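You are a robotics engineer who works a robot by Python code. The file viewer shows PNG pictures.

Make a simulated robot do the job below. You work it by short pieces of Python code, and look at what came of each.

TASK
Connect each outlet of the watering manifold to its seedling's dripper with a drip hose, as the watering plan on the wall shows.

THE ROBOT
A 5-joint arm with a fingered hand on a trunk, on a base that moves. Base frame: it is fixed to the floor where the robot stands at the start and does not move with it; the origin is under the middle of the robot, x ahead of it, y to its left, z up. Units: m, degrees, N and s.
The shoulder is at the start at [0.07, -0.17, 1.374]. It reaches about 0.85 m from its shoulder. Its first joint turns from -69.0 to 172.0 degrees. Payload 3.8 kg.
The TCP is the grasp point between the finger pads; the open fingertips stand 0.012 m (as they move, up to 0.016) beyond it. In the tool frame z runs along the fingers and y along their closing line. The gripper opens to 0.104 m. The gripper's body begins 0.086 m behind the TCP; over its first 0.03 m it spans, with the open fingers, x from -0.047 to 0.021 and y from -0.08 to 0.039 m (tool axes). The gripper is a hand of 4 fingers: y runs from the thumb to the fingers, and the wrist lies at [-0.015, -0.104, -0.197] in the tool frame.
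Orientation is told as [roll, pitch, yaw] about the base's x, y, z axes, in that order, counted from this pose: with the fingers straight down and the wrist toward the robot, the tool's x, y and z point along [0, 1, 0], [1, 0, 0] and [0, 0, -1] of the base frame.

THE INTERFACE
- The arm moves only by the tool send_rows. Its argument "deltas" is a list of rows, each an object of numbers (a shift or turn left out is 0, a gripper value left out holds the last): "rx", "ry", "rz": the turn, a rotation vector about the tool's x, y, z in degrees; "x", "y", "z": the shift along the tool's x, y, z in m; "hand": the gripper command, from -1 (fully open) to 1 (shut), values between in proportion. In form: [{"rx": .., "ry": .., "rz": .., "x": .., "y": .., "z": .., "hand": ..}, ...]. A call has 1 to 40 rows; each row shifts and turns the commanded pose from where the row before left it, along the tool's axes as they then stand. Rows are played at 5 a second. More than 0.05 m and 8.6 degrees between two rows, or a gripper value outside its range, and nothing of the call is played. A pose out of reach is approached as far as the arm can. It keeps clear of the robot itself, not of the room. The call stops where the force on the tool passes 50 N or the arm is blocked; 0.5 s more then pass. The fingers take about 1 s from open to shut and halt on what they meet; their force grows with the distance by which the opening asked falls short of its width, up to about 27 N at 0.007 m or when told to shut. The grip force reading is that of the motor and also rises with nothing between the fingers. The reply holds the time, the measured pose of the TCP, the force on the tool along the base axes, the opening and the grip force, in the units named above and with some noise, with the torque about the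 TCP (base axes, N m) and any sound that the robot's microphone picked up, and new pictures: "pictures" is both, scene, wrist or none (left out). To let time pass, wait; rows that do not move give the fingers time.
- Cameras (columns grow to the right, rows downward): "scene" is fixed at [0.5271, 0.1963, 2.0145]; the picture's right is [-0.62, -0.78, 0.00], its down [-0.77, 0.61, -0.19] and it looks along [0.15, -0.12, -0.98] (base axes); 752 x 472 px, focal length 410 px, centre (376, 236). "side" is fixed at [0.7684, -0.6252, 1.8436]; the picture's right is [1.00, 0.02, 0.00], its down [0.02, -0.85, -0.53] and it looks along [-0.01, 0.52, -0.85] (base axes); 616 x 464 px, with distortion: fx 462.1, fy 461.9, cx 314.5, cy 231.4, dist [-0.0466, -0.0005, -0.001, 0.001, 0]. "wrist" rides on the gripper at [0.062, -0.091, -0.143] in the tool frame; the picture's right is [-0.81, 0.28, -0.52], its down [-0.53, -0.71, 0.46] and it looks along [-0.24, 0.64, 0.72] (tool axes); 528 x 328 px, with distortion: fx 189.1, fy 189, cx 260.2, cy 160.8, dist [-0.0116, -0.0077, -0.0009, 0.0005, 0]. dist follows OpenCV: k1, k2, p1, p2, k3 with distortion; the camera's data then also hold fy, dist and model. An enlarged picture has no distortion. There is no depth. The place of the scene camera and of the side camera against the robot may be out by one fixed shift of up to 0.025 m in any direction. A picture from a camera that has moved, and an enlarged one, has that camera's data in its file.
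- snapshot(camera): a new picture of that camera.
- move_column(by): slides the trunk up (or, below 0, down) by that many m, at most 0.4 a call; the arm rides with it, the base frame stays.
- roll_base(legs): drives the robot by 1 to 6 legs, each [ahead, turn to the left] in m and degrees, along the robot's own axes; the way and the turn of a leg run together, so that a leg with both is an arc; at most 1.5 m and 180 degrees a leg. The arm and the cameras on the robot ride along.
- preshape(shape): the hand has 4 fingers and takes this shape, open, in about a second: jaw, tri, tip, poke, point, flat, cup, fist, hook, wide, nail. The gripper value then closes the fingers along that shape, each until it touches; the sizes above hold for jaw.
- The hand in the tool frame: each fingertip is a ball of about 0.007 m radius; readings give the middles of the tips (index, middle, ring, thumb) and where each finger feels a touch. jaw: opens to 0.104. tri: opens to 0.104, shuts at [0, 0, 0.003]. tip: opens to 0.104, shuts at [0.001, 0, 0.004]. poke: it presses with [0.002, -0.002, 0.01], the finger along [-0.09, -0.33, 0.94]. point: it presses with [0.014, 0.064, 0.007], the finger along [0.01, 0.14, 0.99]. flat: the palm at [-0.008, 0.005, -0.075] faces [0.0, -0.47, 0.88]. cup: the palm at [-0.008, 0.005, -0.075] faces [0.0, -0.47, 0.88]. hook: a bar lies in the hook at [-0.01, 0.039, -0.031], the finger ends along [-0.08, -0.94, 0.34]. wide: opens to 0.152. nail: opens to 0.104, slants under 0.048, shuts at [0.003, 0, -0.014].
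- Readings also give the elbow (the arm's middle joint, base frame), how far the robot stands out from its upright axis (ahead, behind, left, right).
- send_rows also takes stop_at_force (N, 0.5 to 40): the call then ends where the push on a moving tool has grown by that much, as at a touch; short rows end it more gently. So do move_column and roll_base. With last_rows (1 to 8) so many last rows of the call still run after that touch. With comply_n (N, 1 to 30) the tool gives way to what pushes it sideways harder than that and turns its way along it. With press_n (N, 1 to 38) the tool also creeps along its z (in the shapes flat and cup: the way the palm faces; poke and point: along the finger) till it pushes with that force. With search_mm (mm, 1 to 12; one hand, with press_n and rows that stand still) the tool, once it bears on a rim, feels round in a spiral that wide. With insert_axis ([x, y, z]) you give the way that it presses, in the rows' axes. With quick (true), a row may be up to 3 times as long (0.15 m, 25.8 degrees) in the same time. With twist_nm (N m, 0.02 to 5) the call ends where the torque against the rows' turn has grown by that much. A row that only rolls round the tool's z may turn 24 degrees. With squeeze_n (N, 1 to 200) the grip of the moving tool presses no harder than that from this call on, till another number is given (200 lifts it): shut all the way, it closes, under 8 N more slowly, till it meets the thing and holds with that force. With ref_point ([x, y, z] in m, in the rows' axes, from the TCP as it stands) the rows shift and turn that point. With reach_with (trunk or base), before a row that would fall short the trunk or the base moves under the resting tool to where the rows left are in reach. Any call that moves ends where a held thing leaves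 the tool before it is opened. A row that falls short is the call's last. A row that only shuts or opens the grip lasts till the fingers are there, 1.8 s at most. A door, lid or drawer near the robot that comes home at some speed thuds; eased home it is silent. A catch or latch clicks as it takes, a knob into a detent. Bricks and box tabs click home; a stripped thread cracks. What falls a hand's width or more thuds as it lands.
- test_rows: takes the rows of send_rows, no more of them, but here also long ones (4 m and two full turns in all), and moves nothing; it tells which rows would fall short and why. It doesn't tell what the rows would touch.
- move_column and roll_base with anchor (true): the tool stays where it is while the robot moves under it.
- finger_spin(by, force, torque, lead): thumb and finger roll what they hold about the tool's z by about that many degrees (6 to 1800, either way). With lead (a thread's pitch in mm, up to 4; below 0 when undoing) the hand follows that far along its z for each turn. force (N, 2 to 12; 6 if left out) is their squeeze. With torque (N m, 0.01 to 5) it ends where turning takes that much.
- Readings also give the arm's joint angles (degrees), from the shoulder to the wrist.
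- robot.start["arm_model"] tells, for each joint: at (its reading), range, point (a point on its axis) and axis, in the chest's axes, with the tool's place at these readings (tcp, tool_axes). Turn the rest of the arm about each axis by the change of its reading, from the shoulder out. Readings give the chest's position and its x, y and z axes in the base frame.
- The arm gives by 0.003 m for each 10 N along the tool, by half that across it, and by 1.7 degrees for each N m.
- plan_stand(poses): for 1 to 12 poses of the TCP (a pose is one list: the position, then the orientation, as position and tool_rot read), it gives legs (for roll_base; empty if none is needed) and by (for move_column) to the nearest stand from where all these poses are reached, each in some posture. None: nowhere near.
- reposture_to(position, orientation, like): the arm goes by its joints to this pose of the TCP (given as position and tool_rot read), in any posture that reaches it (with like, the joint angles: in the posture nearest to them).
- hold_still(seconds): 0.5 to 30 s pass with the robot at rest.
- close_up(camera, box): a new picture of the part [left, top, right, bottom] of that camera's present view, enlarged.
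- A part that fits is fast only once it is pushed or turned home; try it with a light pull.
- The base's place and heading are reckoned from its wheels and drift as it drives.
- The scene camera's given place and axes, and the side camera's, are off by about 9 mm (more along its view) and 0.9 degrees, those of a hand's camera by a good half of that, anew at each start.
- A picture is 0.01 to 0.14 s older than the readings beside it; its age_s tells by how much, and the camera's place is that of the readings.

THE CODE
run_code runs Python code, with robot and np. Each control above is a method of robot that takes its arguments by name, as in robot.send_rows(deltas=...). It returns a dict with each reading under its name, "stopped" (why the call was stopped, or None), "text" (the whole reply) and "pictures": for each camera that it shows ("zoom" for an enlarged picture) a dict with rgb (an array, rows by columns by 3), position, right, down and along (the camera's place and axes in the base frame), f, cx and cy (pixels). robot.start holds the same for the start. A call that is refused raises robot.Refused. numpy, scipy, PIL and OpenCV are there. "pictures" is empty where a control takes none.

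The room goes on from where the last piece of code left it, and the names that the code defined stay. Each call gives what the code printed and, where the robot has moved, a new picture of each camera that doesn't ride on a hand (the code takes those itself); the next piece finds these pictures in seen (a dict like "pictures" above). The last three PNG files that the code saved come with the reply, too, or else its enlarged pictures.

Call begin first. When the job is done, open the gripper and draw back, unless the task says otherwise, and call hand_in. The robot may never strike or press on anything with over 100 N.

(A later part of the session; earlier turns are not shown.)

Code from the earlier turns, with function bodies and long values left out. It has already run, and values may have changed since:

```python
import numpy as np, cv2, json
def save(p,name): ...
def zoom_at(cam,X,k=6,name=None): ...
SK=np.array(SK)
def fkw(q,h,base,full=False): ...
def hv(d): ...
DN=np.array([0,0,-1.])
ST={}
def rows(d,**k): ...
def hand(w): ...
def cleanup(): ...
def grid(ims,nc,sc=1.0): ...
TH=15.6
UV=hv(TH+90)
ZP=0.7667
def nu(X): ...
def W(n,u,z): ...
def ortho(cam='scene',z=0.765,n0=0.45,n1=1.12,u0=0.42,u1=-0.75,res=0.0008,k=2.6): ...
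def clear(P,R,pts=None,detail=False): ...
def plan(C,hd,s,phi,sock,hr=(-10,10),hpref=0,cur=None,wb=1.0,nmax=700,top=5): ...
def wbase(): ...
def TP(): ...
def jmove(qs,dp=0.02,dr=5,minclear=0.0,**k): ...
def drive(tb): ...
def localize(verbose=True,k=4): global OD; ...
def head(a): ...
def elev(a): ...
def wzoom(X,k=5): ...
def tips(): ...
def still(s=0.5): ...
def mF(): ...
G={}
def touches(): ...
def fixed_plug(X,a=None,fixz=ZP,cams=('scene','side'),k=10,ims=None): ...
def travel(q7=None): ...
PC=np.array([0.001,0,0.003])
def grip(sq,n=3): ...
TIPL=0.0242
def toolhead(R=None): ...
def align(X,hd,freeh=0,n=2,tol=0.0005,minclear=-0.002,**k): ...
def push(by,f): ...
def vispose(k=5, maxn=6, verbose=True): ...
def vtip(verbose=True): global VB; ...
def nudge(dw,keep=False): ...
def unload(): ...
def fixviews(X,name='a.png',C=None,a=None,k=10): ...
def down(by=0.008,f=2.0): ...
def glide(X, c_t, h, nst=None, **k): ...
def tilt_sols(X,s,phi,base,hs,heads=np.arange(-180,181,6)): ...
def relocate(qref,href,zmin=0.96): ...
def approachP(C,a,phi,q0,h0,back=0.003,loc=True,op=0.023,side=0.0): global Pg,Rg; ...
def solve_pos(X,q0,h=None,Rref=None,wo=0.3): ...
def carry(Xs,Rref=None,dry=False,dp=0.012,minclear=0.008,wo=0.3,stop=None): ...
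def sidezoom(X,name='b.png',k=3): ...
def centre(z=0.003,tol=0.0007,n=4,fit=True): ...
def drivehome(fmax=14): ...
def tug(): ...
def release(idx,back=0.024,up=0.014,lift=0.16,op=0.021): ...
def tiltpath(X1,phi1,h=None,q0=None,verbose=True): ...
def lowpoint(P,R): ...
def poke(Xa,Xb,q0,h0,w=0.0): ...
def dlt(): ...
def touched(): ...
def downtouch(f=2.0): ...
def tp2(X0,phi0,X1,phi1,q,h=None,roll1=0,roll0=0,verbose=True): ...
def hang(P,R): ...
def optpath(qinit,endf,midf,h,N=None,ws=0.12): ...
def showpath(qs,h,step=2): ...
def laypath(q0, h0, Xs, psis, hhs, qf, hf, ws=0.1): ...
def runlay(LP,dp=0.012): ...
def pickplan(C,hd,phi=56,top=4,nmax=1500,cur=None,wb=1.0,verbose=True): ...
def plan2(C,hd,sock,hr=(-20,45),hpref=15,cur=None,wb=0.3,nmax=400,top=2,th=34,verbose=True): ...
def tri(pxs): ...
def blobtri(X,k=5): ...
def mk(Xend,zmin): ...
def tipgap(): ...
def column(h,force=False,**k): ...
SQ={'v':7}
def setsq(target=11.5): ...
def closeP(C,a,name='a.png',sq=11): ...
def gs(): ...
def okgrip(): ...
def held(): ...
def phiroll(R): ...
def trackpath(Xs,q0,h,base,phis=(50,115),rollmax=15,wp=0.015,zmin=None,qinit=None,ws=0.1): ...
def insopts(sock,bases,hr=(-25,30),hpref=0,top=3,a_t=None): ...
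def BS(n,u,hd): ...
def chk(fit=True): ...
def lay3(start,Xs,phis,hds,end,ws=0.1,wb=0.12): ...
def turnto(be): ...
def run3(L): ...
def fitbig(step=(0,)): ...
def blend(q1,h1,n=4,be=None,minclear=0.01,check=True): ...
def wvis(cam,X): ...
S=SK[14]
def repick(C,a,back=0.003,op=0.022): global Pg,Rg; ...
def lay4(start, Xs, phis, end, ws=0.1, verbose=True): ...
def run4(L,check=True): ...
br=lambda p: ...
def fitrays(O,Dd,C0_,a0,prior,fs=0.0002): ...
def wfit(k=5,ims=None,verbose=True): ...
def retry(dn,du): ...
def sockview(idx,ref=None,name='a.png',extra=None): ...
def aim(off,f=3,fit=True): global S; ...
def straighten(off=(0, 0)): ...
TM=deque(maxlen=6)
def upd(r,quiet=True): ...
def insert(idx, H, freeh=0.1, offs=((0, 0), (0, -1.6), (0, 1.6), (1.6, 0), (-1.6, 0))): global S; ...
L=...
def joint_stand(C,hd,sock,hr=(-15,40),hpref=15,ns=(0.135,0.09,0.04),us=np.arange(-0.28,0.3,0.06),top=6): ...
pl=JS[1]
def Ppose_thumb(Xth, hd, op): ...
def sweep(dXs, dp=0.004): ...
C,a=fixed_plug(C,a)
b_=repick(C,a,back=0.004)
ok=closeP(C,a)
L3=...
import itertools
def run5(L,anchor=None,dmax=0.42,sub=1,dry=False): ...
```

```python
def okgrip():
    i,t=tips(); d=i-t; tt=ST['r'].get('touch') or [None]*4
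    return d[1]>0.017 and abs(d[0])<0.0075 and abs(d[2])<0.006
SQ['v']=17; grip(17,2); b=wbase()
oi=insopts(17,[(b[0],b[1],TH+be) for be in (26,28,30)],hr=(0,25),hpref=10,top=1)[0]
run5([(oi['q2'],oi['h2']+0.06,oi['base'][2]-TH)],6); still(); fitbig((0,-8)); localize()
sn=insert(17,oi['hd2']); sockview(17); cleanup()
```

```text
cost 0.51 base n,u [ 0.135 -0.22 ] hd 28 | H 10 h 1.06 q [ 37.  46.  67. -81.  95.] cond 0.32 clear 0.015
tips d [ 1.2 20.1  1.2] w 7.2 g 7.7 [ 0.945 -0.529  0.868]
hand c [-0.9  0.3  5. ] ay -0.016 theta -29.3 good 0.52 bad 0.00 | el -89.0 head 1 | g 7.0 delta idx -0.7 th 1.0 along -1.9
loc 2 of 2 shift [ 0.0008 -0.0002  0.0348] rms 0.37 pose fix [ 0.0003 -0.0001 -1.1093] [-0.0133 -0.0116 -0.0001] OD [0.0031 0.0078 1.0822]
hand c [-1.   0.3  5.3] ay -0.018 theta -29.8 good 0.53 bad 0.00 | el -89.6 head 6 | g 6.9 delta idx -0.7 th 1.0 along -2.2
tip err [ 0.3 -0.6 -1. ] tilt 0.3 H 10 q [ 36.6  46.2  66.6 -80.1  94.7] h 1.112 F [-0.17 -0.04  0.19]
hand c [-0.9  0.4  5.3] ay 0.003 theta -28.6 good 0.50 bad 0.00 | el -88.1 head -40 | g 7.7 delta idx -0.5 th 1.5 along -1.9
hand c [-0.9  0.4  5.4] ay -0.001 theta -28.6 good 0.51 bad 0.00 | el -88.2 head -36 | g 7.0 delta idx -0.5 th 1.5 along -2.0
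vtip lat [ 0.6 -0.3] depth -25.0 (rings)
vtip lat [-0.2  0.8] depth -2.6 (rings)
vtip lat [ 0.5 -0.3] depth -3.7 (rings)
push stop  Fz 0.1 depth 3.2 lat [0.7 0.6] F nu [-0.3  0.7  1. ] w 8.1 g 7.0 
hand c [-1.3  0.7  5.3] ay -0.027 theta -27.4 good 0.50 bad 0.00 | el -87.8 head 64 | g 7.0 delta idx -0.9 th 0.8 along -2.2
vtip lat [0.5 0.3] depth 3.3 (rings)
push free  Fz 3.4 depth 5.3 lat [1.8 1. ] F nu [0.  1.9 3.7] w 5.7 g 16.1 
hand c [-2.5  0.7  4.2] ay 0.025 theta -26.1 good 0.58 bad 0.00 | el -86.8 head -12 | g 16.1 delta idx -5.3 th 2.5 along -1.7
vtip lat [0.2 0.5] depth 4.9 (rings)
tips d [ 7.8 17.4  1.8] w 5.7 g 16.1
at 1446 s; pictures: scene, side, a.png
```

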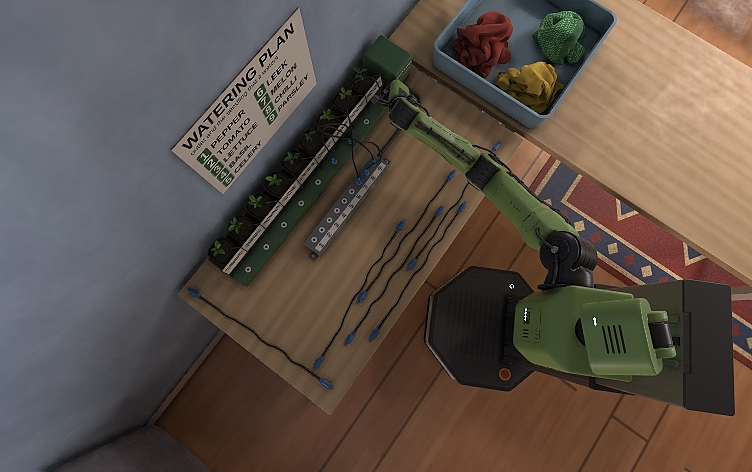

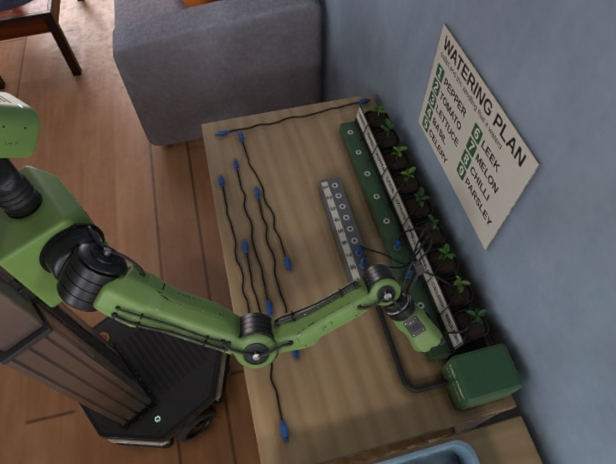

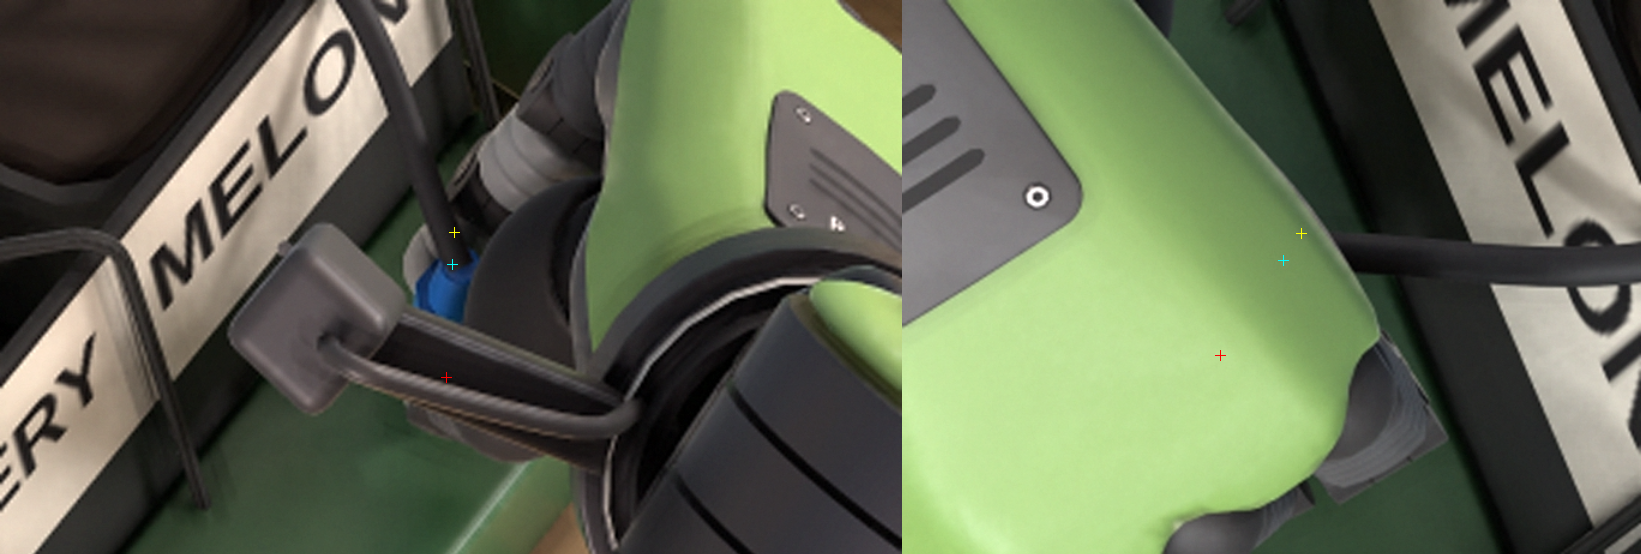

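```python
def regrip(sq=15):
    unload(); e=vtip(); Cw=S+[0,0,TIPL+e[2]]
    rows([{'hand':hand(0.019)},{},{}],squeeze_n=200); still(); touches()
    v=vispose(verbose=False); P,R=v if v is not None else TP(); d=(S-(P+R@PC))*[1,1,0]; print('recentre',(nu(d)*1000).round(1))
    if np.linalg.norm(d)>0.0006: nudge(d,keep=True)
    TM.clear(); SQ['v']=sq; rows([{'hand':hand(0.014)},{'hand':1.0},{},{}],squeeze_n=sq); still(); still()
    v=vispose(verbose=False); P,R=v if v is not None else TP(); G['c']=R.T@(Cw-P); G['a']=R.T@DN; wfit(); vtip(); print(gs())
regrip(); sn=drivehome() if okgrip() else None; print(sn,gs()); cam,p=wzoom(SK[17]+[0,0,0.02],4); save(cv2.resize(np.clip(p['rgb']*1.5,0,255).astype(np.uint8),None,fx=1.6,fy=1.6),'a.png'); cleanup()
```

```text
vtip lat [-0.5 -2.4] depth 5.3 (rings)
recentre [-1.2  0.3 -0. ]
hand c [-0.8  0.3  4.9] ay 0.002 theta -25.4 good 0.52 bad 0.00 | el -86.8 head 12 | g 14.8 delta idx -1.3 th -0.1 along -3.0
vtip lat [0.7 0.3] depth 5.6 (rings)
tips d [ 0.8 21.7  1.1] w 12.8 g 14.8
push stop  Fz 2.5 depth 8.3 lat [ 1.6 -1.1] F nu [-1.  -0.7  3.3] w 12.9 g 15.0 
hand c [-0.1  0.3  4.4] ay 0.008 theta -28.3 good 0.47 bad 0.00 | el -89.1 head -24 | g 15.0 delta idx -0.7 th 0.5 along -2.3
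vtip lat [ 0.8 -0.5] depth 7.6 (rings)
push free snap Fz 7.8 depth 11.8 lat [ 0.8 -0.3] F nu [-0.4 -1.1  7.7] w 13.2 g 14.6 
hand c [0.3 0.3 3.6] ay 0.012 theta -27.8 good 0.43 bad 0.00 | el -88.2 head -16 | g 14.6 delta idx -0.8 th -0.6 along -1.2
vtip lat [ 0.9 -0.3] depth 11.0 (rings)
touch [([0.4, 7.0, 2.9], 'z 49.6'), None, None, ([1.7, -6.0, 1.4], 'z 51.5')]
True tips d [ 0.1 21.7  0.3] w 13.2 g 14.6
at 1457 s; pictures: scene, side, a.png
```

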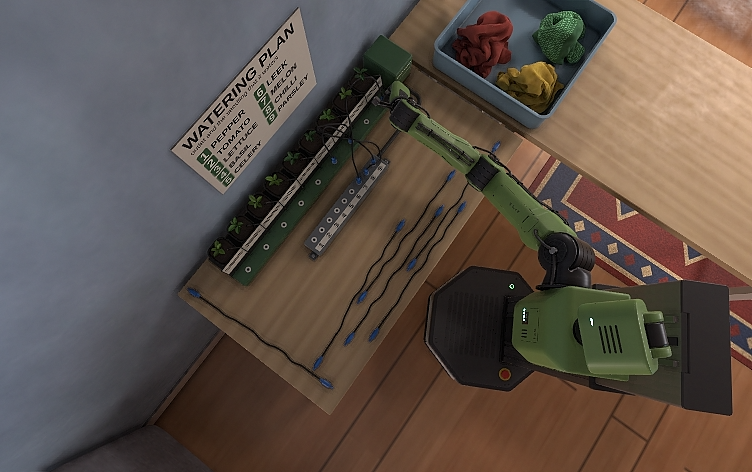

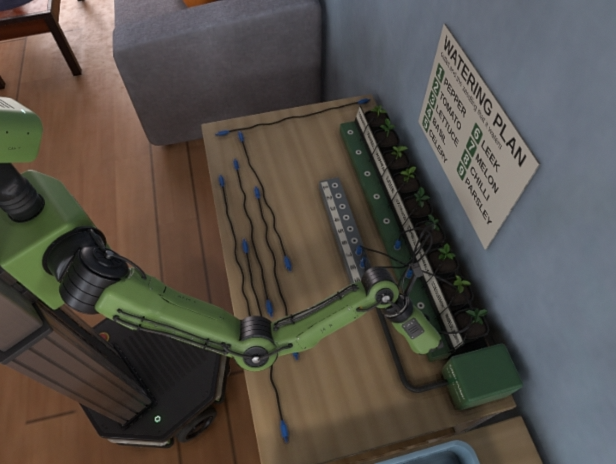

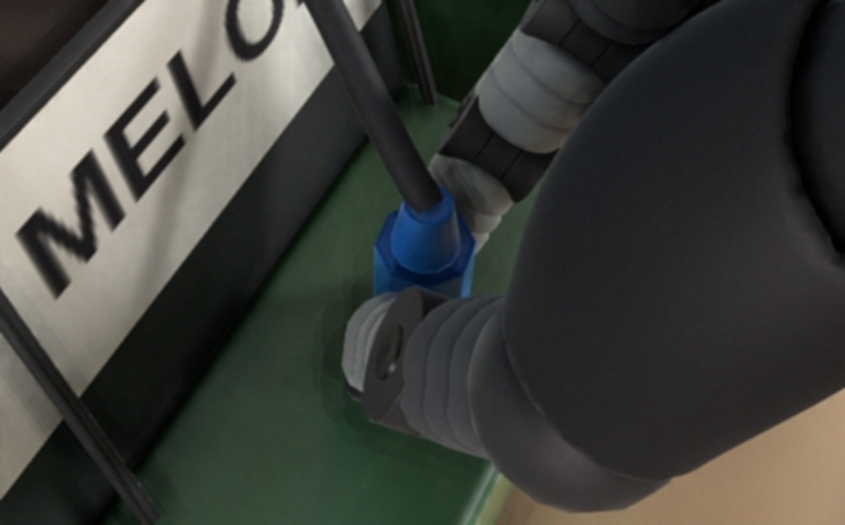

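```python
tug(); release(17); column(1.40); travel(); still(1)
save(ortho(n0=0.48,n1=1.1,u0=0.36,u1=-0.72,res=0.0007,k=3),'a.png'); sidezoom(W(0.9,-0.38,0.82),'b.png',3.5); cleanup()
```

```text
tug Fz -0.1
back F [ 0.2 -0.3  0.6]
lifted to [ 0.92  -0.531  0.99 ] F [-0.5 -0.  -0.3] None
at 1489 s; pictures: scene, side, a.png, b.png
```

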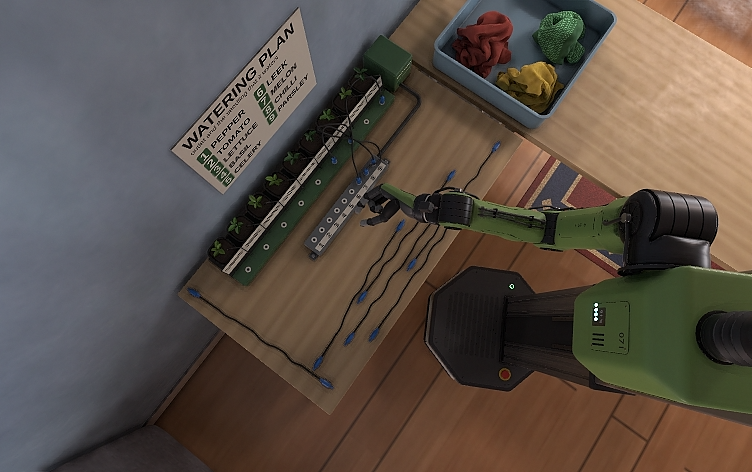

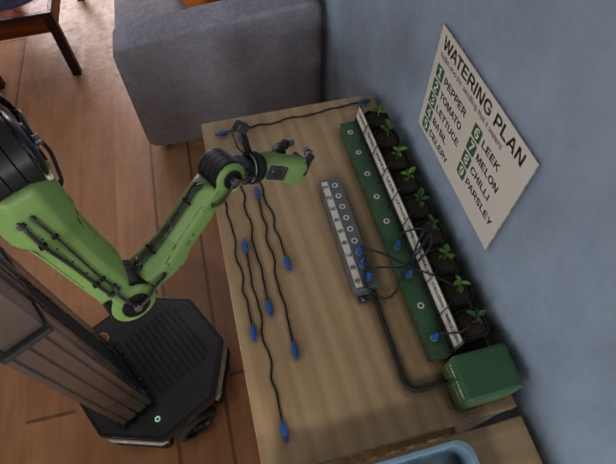

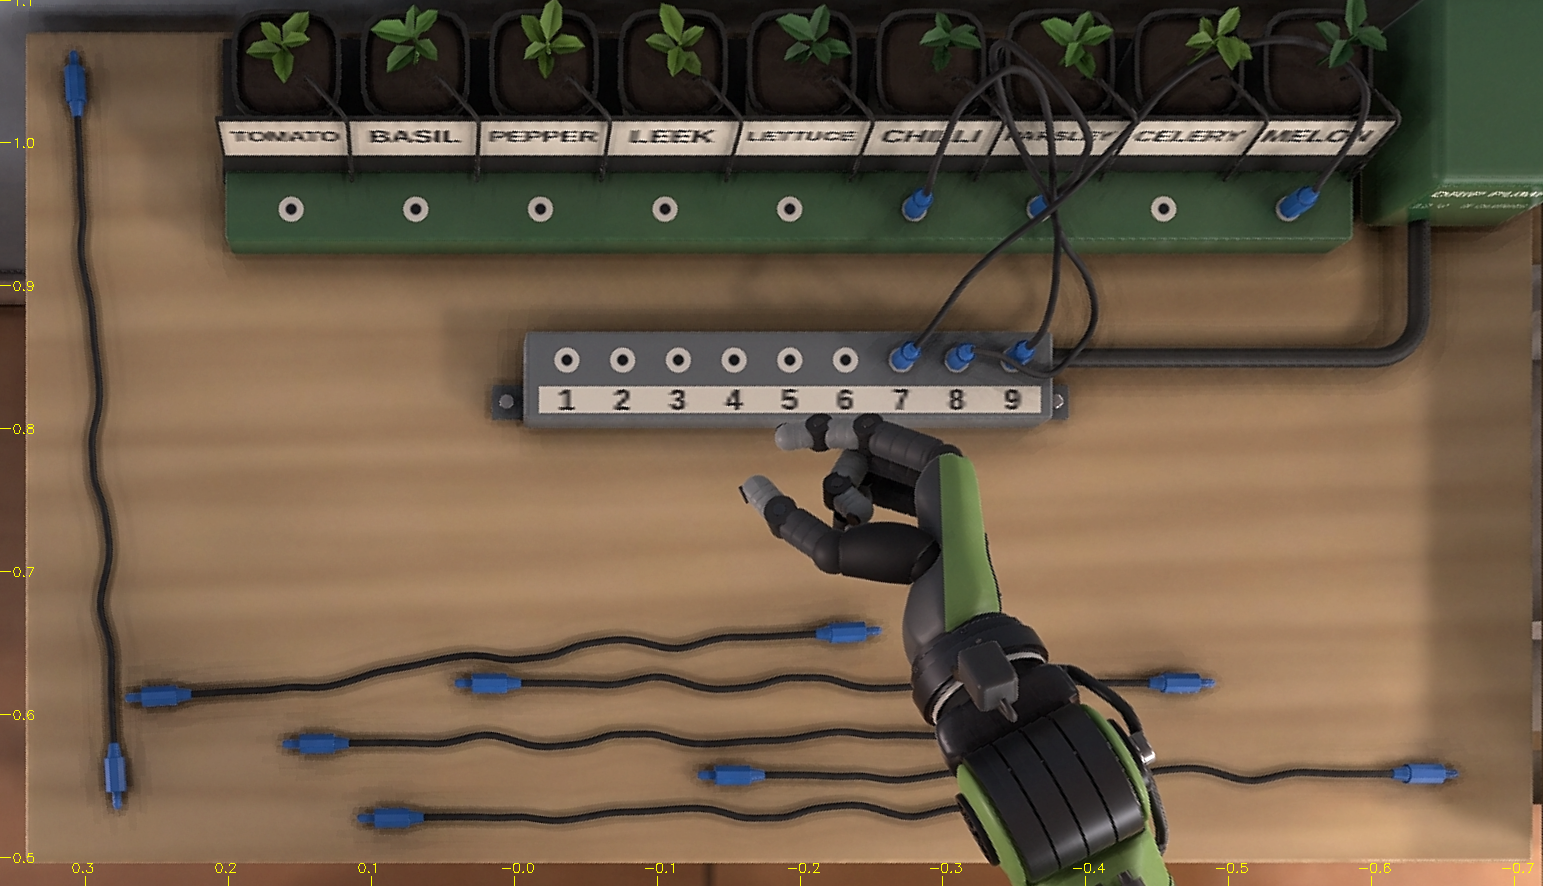

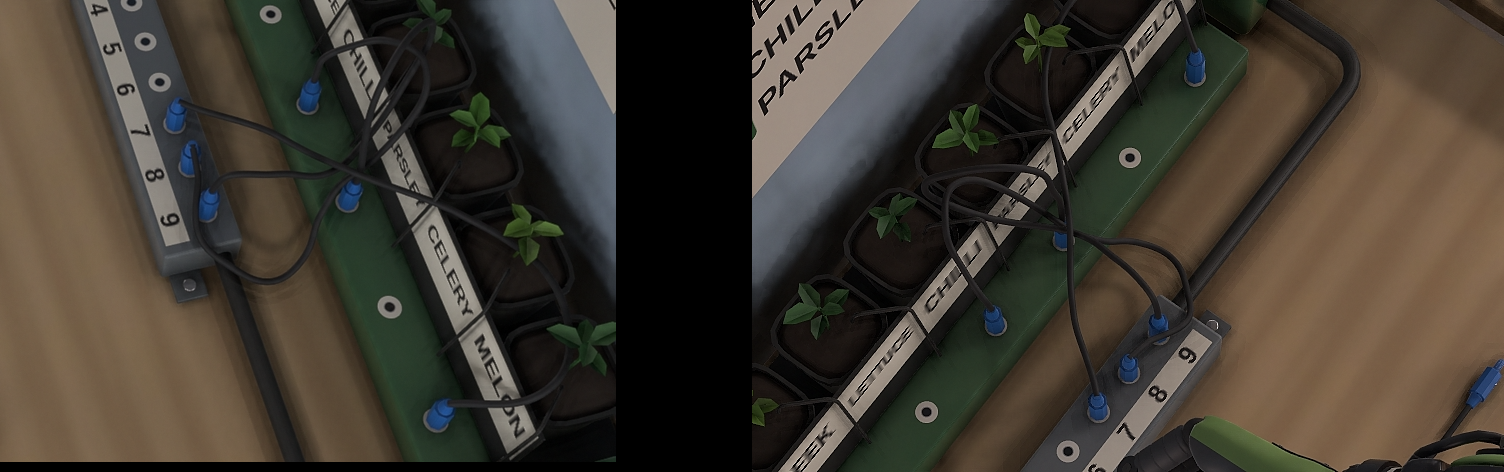

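```python
def tug():
    unload()
    for i in range(6):
        upd(robot.move_column(by=0.0012)); still()
        if mF()[2]<-2: break
    print('tug Fz %.1f after %d steps'%(mF()[2],i+1)); f=mF()[2]; unload(); return f
def stage1_approach(Xn,hd,sock,pick=0,op=0.022):
    global C,a,pl
    C,a=fixed_plug(W(*Xn,ZP),hv(TH+hd))
    o=plan(C,TH+head(a),-1,56,sock,hr=(-28,-8),hpref=-18,nmax=2500,top=4,wb=1.0); pl=o[pick]
    travel(); drive(pl['base']); TM.clear()
    approachP(C,a,56,pl['q'],pl['h'],back=0.004,op=op,loc=True)
    fixed_plug(C,a); fixviews(C,'a.png',C,a); cleanup()
stage1_approach((0.658,-0.232),-90,5)
```

```text
plug [ 0.6572 -0.2323  0.7668] head -86.8 el -0.4 good 0.94 bad 0.00 ['scene', 'side']
cost 3.11 base n,u [0.073 0.077] hd 36 h 1.11 q [-30.  70. 115. -94.  46.] | H -13 h 1.11 q [ 22.  53.  72. -95. 129.] cond 0.06 0.40 clear 0.006 0.003
cost 3.18 base n,u [0.122 0.119] hd 27 h 1.09 q [-31.  74. 123. -95.  45.] | H -11 h 1.09 q [ 21.  51.  85. -99. 123.] cond 0.07 0.43 clear 0.006 0.002
cost 3.19 base n,u [0.09  0.111] hd 31 h 1.10 q [-30.  72. 116. -92.  45.] | H -11 h 1.10 q [ 22.  52.  76. -94. 125.] cond 0.06 0.40 clear 0.006 0.002
cost 3.25 base n,u [0.008 0.018] hd 56 h 1.22 q [-37.  63.  89. -81.  59.] | H -16 h 1.22 q [ 26.  56.  24. -67. 140.] cond 0.08 0.24 clear 0.006 0.002
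legs [[0.0, 73.889], [0.303, 0.0], [0.0, -66.137]]
pick q [-30.  71. 116. -95.  46.] h 1.110 rot err (tool) [ 0.  0. -0.] clear (np.float64(0.006296672262608225), (np.int64(0), np.int64(0)))
look [-26.  73. 120. -80.  39.] 9
loc 9 of 9 shift [-0.0062 -0.0049  0.231 ] rms 0.25 pose fix [-0.0024 -0.0019 -0.2053] [ 0.0607 -0.0177 -0.001 ] OD [-0.0028  0.0026  1.3132]
over: err [-0.8  1.6 14.5] rot [ 0.   0.1 -0.2] F [-0.1 -0.2 -0. ]
plug [ 0.6573 -0.2323  0.7667] head -87.3 el -0.2 good 0.82 bad 0.00 ['scene', 'side']
at 1515 s; pictures: scene, side, a.png
```

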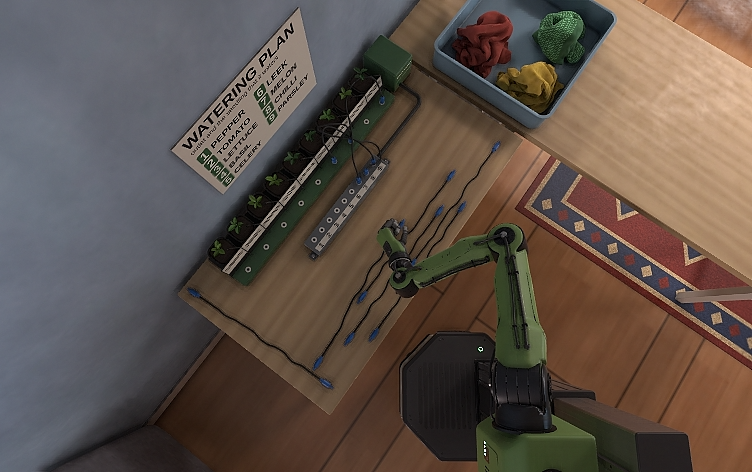

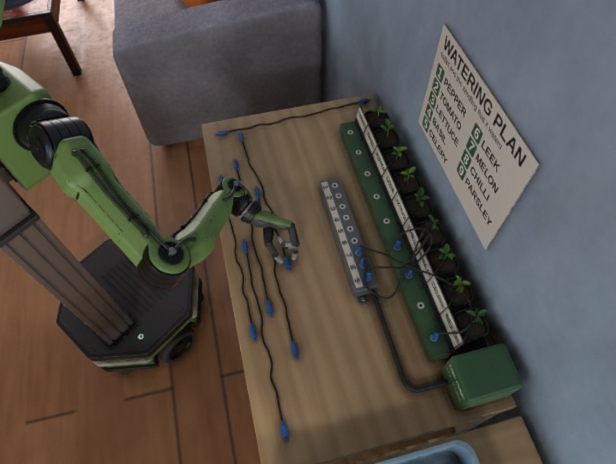

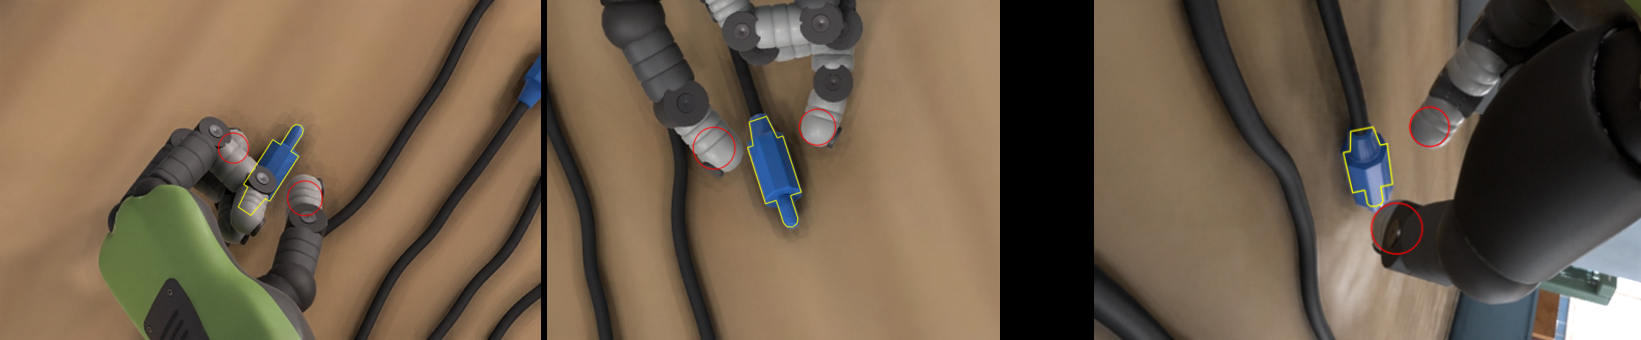

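```python
def stage1_lift(sock,Xs,phis,lift=0.07):
    global L,oi
    ok=closeP(C,a); print(ok,gs())
    if not ok: return False
    h0=ST['h']; column(h0+0.03); still(0.5); chk(); column(h0+lift); still(0.5); chk(); b=wbase()
    oi=insopts(sock,[(b[0],b[1],b[2]+d) for d in (0,3,6,9,12)],hr=(-28,-12),hpref=-19,top=3)[0]
    L=lay3((ST['q'],ST['h'],b[2]-TH),Xs,phis,[-115,-140,-160][:len(Xs)],(oi['q2'],oi['h2']+0.045,oi['base'][2]-TH)); cleanup(); return True
stage1_lift(5,[W(0.68,-0.25,0.865),W(0.71,-0.25,0.875),W(0.76,-0.235,0.88)],[38,15,-12])
```

```text
down: pinch h 5.6 F [0.4 0.4 1.7] stop
touch [None, None, None, ([2.9, -22.4, 12.3], 'z -1.3')]
touch [([2.3, 9.9, 6.9], 'z 2.6'), None, None, ([-0.3, -5.7, 3.1], 'z 6.8')]
g 2.8 F [ 0.08 -0.04  1.15]
hand c [-1.9  1.8  7.5] ay 0.029 theta -33.8 good 0.44 bad 0.00 | el -0.3 head -85 | g 2.8 delta idx 0.2 th 1.4 along -5.1
hand c [-2.   1.   6.7] ay 0.014 theta -35.1 good 0.50 bad 0.00 | el 1.0 head -86 | g 2.9 delta idx -0.3 th 0.4 along -5.3
squeeze asked 25.0 got 11.8 w 13.7 tips dx 0.8 dz 1.0
hand c [-1.9  0.6  6.1] ay 0.015 theta -35.4 good 0.50 bad 0.00 | el 1.3 head -86 | g 11.8 delta idx -0.1 th 1.1 along -4.8
touch [([0.7, 7.3, 3.0], 'z 11.4'), None, None, ([0.0, -5.6, 2.8], 'z 12.0')]
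delta 0.5
True tips d [ 0.8 23.2  1. ] w 13.7 g 11.8
hand c [-1.9  0.5  6.2] ay 0.023 theta -36.0 good 0.50 bad 0.00 | el 1.9 head -85 | g 11.3 delta idx -0.1 th 1.2 along -4.8
tips d [ 1.  22.9  0.8] w 12.6 g 11.3 [ 0.659 -0.227  0.801]
hand c [-2.1  0.4  5.9] ay 0.018 theta -37.9 good 0.51 bad 0.00 | el 3.8 head -86 | g 11.0 delta idx -0.3 th -0.5 along -4.1
tips d [ 0.5 23.1 -1. ] w 11.8 g 11.0 [ 0.657 -0.227  0.841]
   cost 0.52 base n,u [0.072 0.076] hd 39 | H -19 h 1.12 q [ 19.  54.  69. -96. 140.] cond 0.41 clear 0.006
   cost 0.55 base n,u [0.072 0.076] hd 42 | H -20 h 1.19 q [ 15.  53.  61. -88. 146.] cond 0.33 clear 0.007
   cost 0.60 base n,u [0.072 0.076] hd 39 | H -16 h 1.15 q [ 16.  53.  68. -90. 141.] cond 0.37 clear 0.005
[-18.  63. 103. -97.  64.] h 1.23 beta 36 X [ 0.68  -0.249  0.868] phi 38 roll 14 plug head -108 el -13 clear 0.104
[ -8.  57.  93. -97.  86.] h 1.26 beta 36 X [ 0.709 -0.249  0.878] phi 15 roll 20 plug head -125 el -34 clear 0.115
[  3.  54.  83. -97. 110.] h 1.26 beta 36 X [ 0.759 -0.234  0.882] phi -12 roll 16 plug head -139 el -59 clear 0.094
[ 19.  54.  69. -96. 140.] h 1.17 beta 39 X [ 0.839 -0.224  0.855] phi -38 roll -1 plug head -10 el -90 clear 0.031
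at 1525 s; pictures: scene, side, a.png
```

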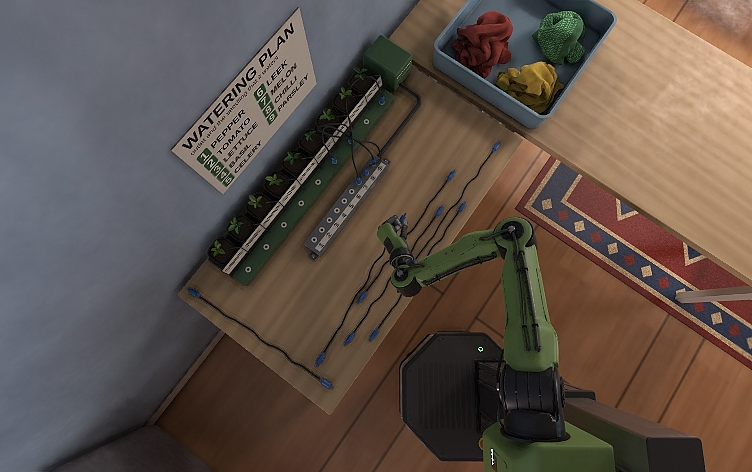

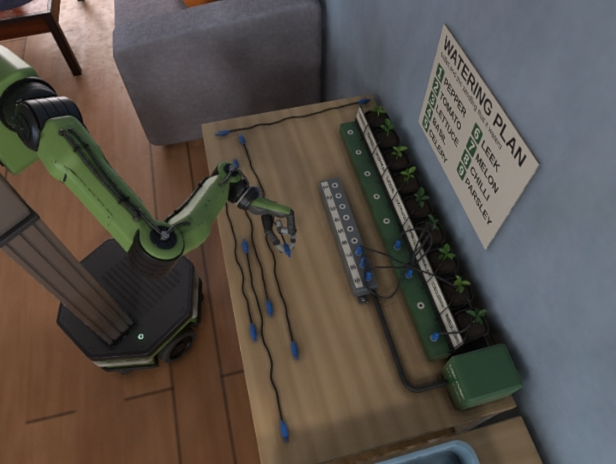

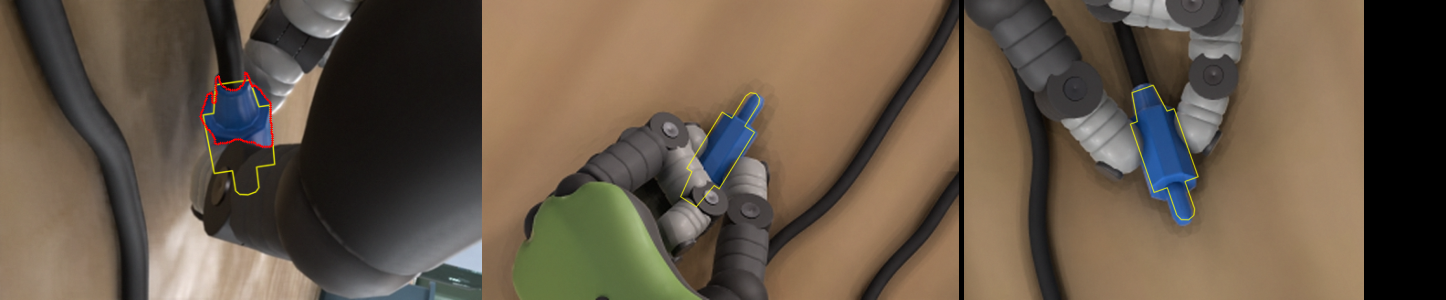

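```python
def stage1_carry(sock,anchor=None):
    run5(L[:-2],anchor); fitbig((0,-12)); run5(L[-2:-1],anchor); still(); fitbig((0,-12)); b=wbase()
    global oi
    oi=insopts(sock,[(b[0],b[1],TH+L[-1][2]+d) for d in (-6,-3,0,3,6)],hr=HR,hpref=HP,top=2)[0]
    run5([(oi['q2'],oi['h2']+0.045,oi['base'][2]-TH)],anchor); still(); fitbig((0,-12)); localize(); ims=[]; wfit(ims=ims)
    save(grid([zoom_at('scene',SK[sock]+UV*0.1,3),cv2.resize(np.clip(ims[0]*1.4,0,255).astype(np.uint8),None,fx=1.4,fy=1.4)],2),'a.png'); cleanup()
HR=(-28,-12); HP=-19
stage1_carry(5)
```

```text
tips d [ 0.5 23.1 -1. ] w 11.9 g 11.1 [ 0.681 -0.248  0.861]
tips d [ 1.2 22.3  1.2] w 12.5 g 11.3 [ 0.712 -0.25   0.873]
hand c [-1.8  0.4  5.7] ay 0.033 theta -38.5 good 0.48 bad 0.00 | el -33.7 head -124 | g 11.3 delta idx -0.1 th 1.6 along -4.3
tips d [ 2.3 23.2 -0.1] w 12.5 g 10.8 [ 0.758 -0.243  0.879]
hand c [-2.3  0.4  5.8] ay 0.035 theta -44.7 good 0.56 bad 0.00 | el -52.7 head -146 | g 11.5 delta idx 0.1 th 1.7 along -3.8
   cost 0.52 base n,u [0.072 0.075] hd 39 | H -19 h 1.09 q [ 15.  57.  76. -98. 147.] cond 0.42 clear 0.008
   cost 0.60 base n,u [0.072 0.075] hd 39 | H -16 h 1.12 q [ 12.  56.  75. -92. 148.] cond 0.38 clear 0.007
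tips d [ 1.1 22.3  0.9] w 12.5 g 11.5 [ 0.843 -0.223  0.854]
hand c [-2.4  0.4  6.2] ay 0.015 theta -45.2 good 0.51 bad 0.00 | el -88.7 head 86 | g 11.0 delta idx 0.3 th 1.8 along -4.9
loc 4 of 4 shift [ 0.0009 -0.0005 -0.0787] rms 1.27 pose fix [ 0.0004 -0.0002  0.1639] [-0.204   0.0308  0.    ] OD [-0.002   0.0022  1.2345]
hand c [-2.4  0.4  6. ] ay 0.027 theta -45.2 good 0.52 bad 0.00 | el -89.3 head 103 | g 11.0 delta idx 0.2 th 1.7 along -4.8
at 1542 s; pictures: scene, side, a.png
```

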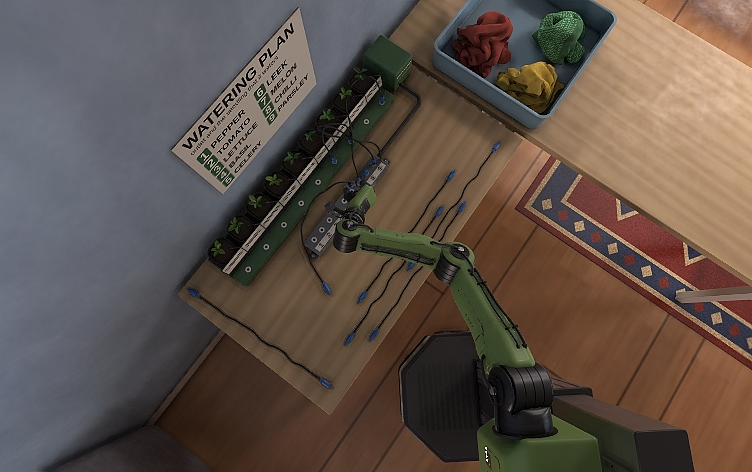

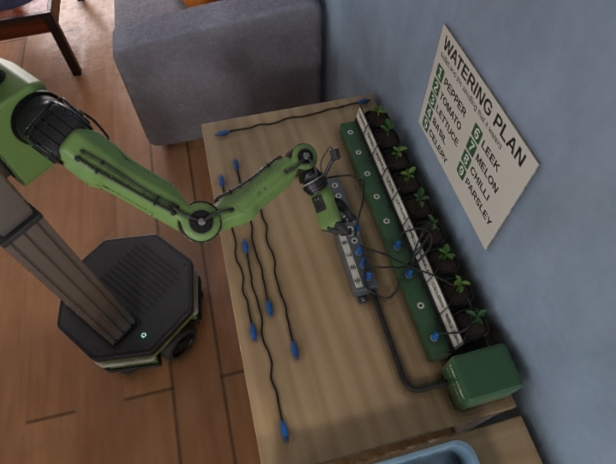

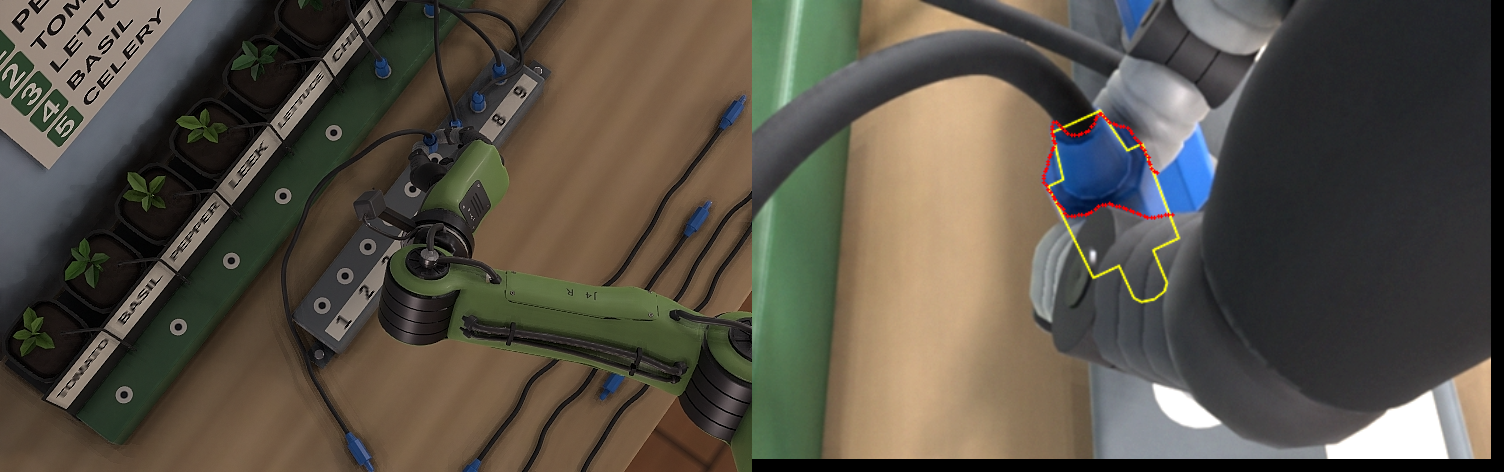

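```python
def finish():
    i,t=tips(); d=i-t
    if abs(d[0])>0.005 or d[1]<0.0185: regrip()
    else:
        if 90+elev(TP()[1]@G['a'])>4: straighten()
        SQ['v']=17; grip(17,2)
    r=drivehome(); print('snapped',r,gs()); return r
def insert(idx,H,freeh=0.1,offs=((0,0),(0,-1.6),(0,1.6),(1.6,0),(-1.6,0)),sq=16):
    global S
    S=SK[idx]
    wfit(); align(S+[0,0,0.026],H,freeh=freeh,n=1); assert okgrip(); SQ['v']=sq; grip(sq,2)
    cs=[]
    for i in range(2): still(); wfit(); cs.append((G['c'].copy(),G['a'].copy()))
    G['c']=np.mean([c for c,_ in cs],0); G['a']=np.mean([a for _,a in cs],0); G['a']/=np.linalg.norm(G['a'])
    if not centre(fit=False): print('not centred')
    for k,(o1,o2) in enumerate(offs):
        if k==0:
            push(0.009,3); wfit(); e=vtip()
            if -e[2]<0.004 and mF()[2]<1.5: push(0.004,4); wfit(); e=vtip()
        else:
            d=nu(hv(TH+toolhead())*o1+hv(TH+toolhead()+90)*o2)*1e-3; print('try',o1,o2); e=aim(d[:2])
        print(gs())
        if -e[2]>0.004 or (-e[2]>0.0022 and okgrip()): return finish()
        if not okgrip(): return False
    return False
sn=insert(5,-19,sq=20); sockview(5,6); cleanup()
```

```text
hand c [-2.4  0.4  6. ] ay 0.020 theta -45.5 good 0.52 bad 0.00 | el -88.8 head 106 | g 11.0 delta idx 0.3 th 1.7 along -4.8
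tip err [-0.9 -0.6 -0.5] tilt 0.1 H -19 q [ 14.7  57.8  78.5 -98.9 146.2] h 1.1245 F [-0.15 -0.02 -0.44]
hand c [-2.7  0.1  6.8] ay 0.024 theta -46.8 good 0.49 bad 0.02 | el -88.6 head 172 | g 9.4 delta idx 0.6 th 1.3 along -4.7
hand c [-2.9  0.1  6.7] ay 0.022 theta -48.0 good 0.53 bad 0.00 | el -87.4 head 164 | g 8.9 delta idx 0.5 th 1.2 along -4.7
vtip lat [-0.5  1.1] depth -24.9 (rings)
vtip lat [ 0.5 -0.2] depth -2.7 (rings)
push stop  Fz 0.2 depth 5.3 lat [-1.1 -0.4] F nu [0.3 0.1 0.5] w 13.1 g 9.2 
hand c [-2.4  0.3  5.9] ay 0.024 theta -48.2 good 0.57 bad 0.00 | el -89.2 head 158 | g 9.2 delta idx -0.2 th 2.0 along -4.6
vtip lat [-0.7  0.3] depth 4.0 (rings)
tips d [ 1.3 22.5  1.7] w 13.1 g 9.2
push free  Fz 5.9 depth 9.1 lat [-0.6  0.7] F nu [-1.1  2.   4.5] w 12.3 g 17.3 
hand c [-0.3  0.6  5.5] ay 0.020 theta -53.2 good 0.58 bad 0.00 | el -84.4 head 155 | g 17.3 delta idx -1.0 th 2.3 along -4.2
vtip lat [-1.7  1.4] depth 8.1 (rings)
push free snap Fz 7.3 depth 13.0 lat [-1.9 -1.5] F nu [-1.6  0.9  8.5] w 12.4 g 17.2 
hand c [0.5 0.7 4.5] ay 0.032 theta -48.9 good 0.57 bad 0.00 | el -88.9 head 173 | g 17.2 delta idx -0.3 th 1.2 along -2.9
vtip lat [-0.6 -0.5] depth 11.9 (rings)
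touch [([3.2, 7.9, 3.6], 'z 50.4'), None, None, ([2.7, -6.2, 2.1], 'z 51.5')]
snapped True tips d [ 1.7 22.6  0.5] w 12.4 g 17.2
at 1556 s; pictures: scene, side, a.png
```

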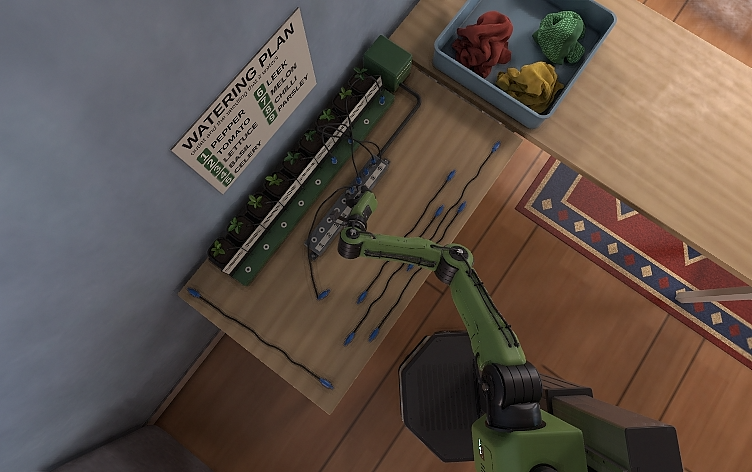

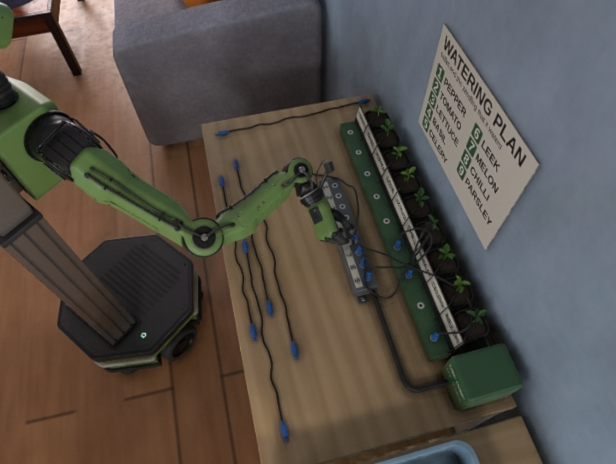

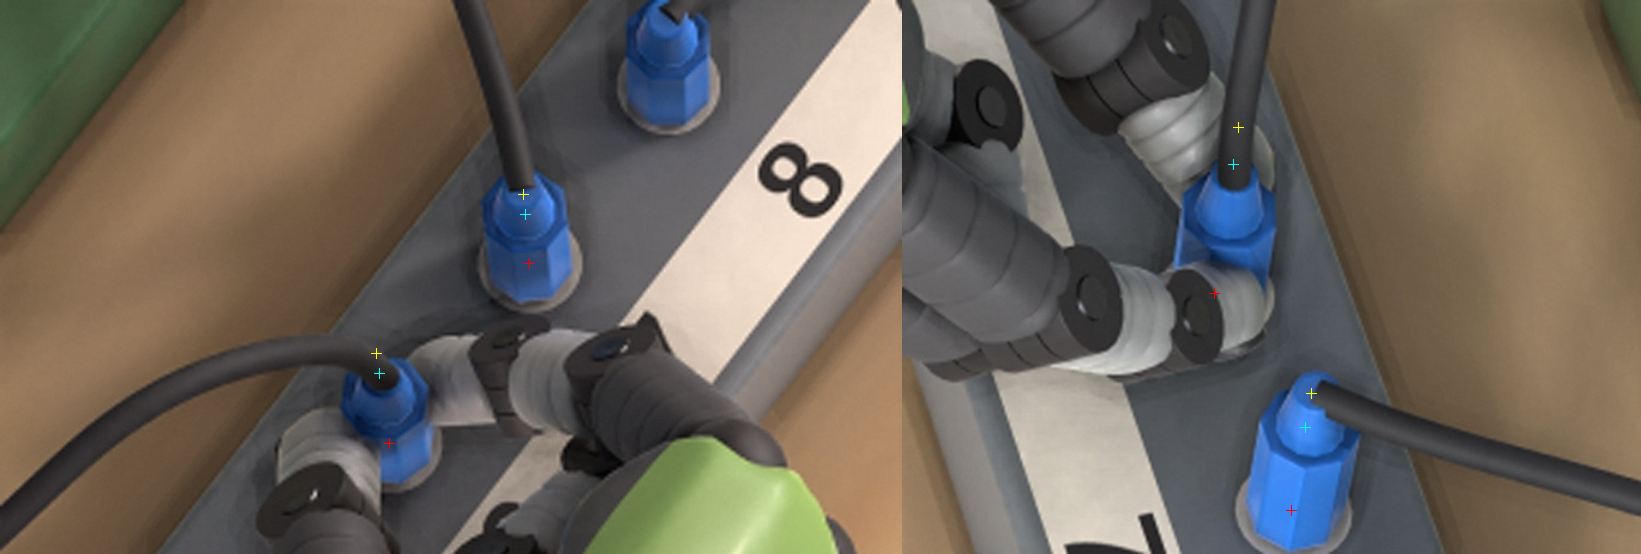

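```python
def done(idx,n0=0.48,n1=1.1,u0=0.36,u1=-0.5):
    tug(); release(idx); column(1.42); travel(); still(1)
    save(ortho(n0=n0,n1=n1,u0=u0,u1=u1,res=0.0006,k=3.5),'a.png'); cleanup()
done(5)
```

```text
tug Fz -2.1 after 5 steps
back F [-0.3 -0.2  0.2]
lifted to [ 0.815 -0.218  0.996] F [ 0.2 -0.1 -0.1] None
at 1591 s; pictures: scene, side, a.png
```

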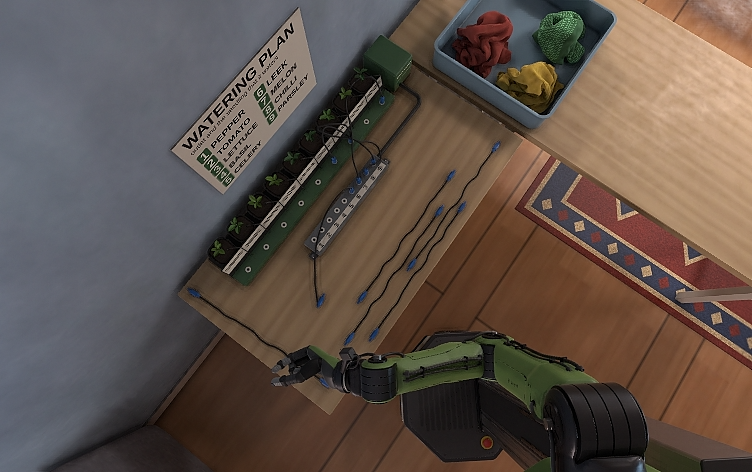

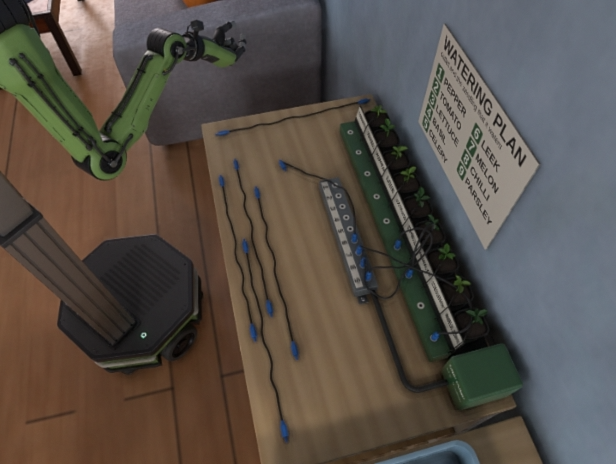

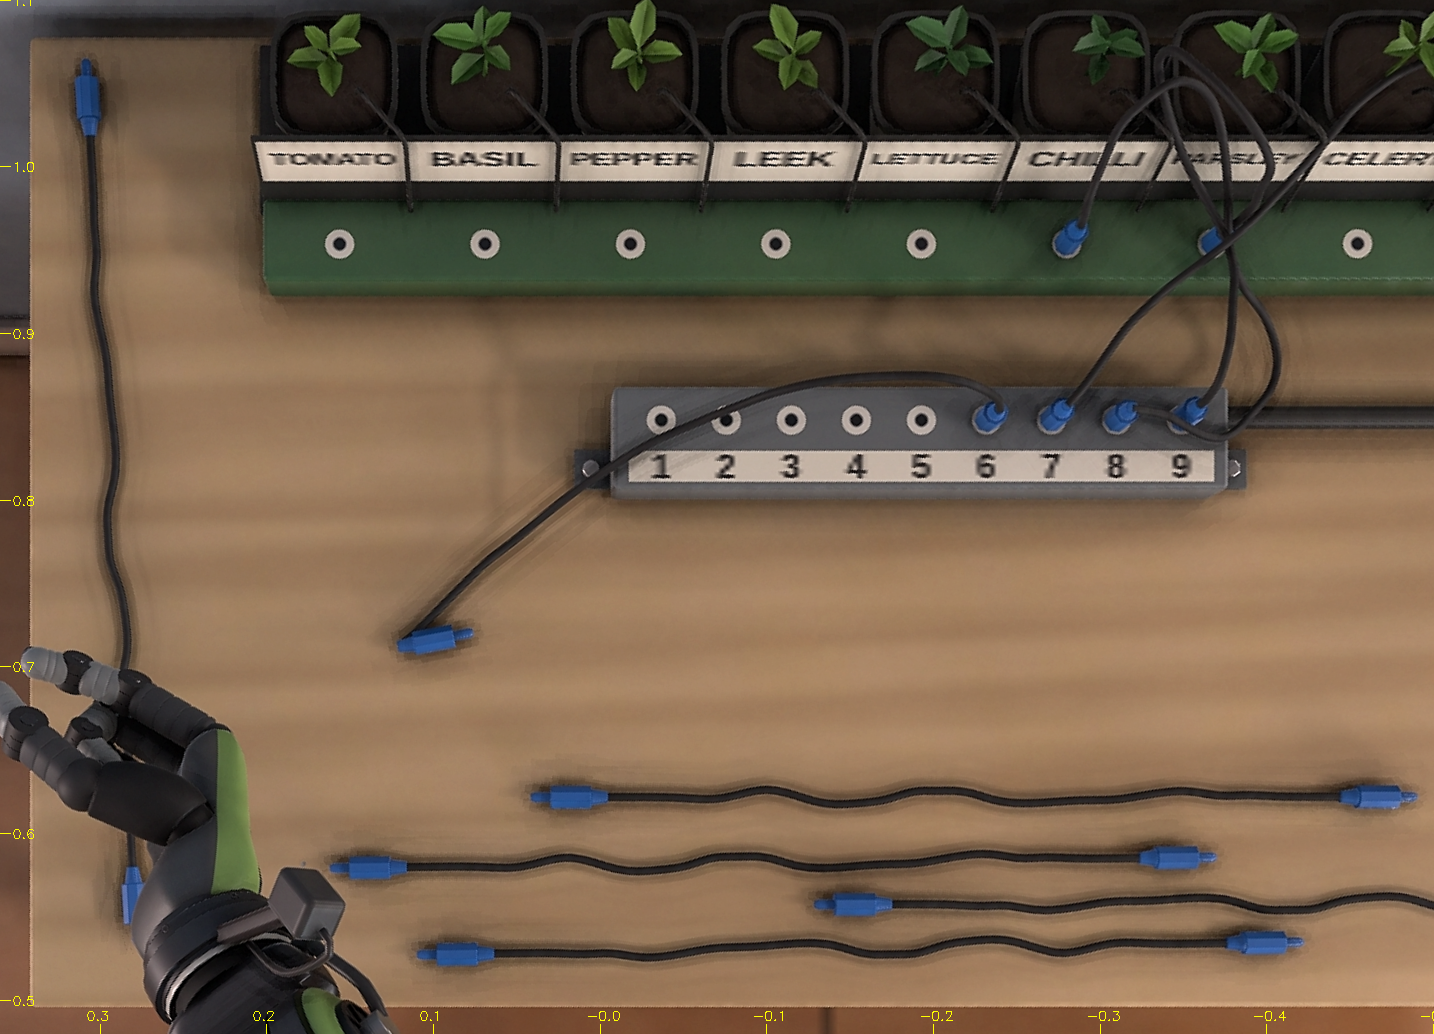

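```python
C,a=fixed_plug(W(0.716,0.10,ZP),hv(TH-80)); cleanup()
for hd in (-150,-165,-180,120,100):
    print(hd); JS=joint_stand(W(0.71,0.115,ZP),hd,12,us=np.arange(-0.28,0.5,0.06),top=2)
sidezoom(C,'a.png',7); cleanup()
```

```text
plug [0.716  0.0999 0.7666] head -79.3 el 0.0 good 0.86 bad 0.02 ['scene', 'side']
-150
-165
-180
120
100
at 1591 s; pictures: a.png
```

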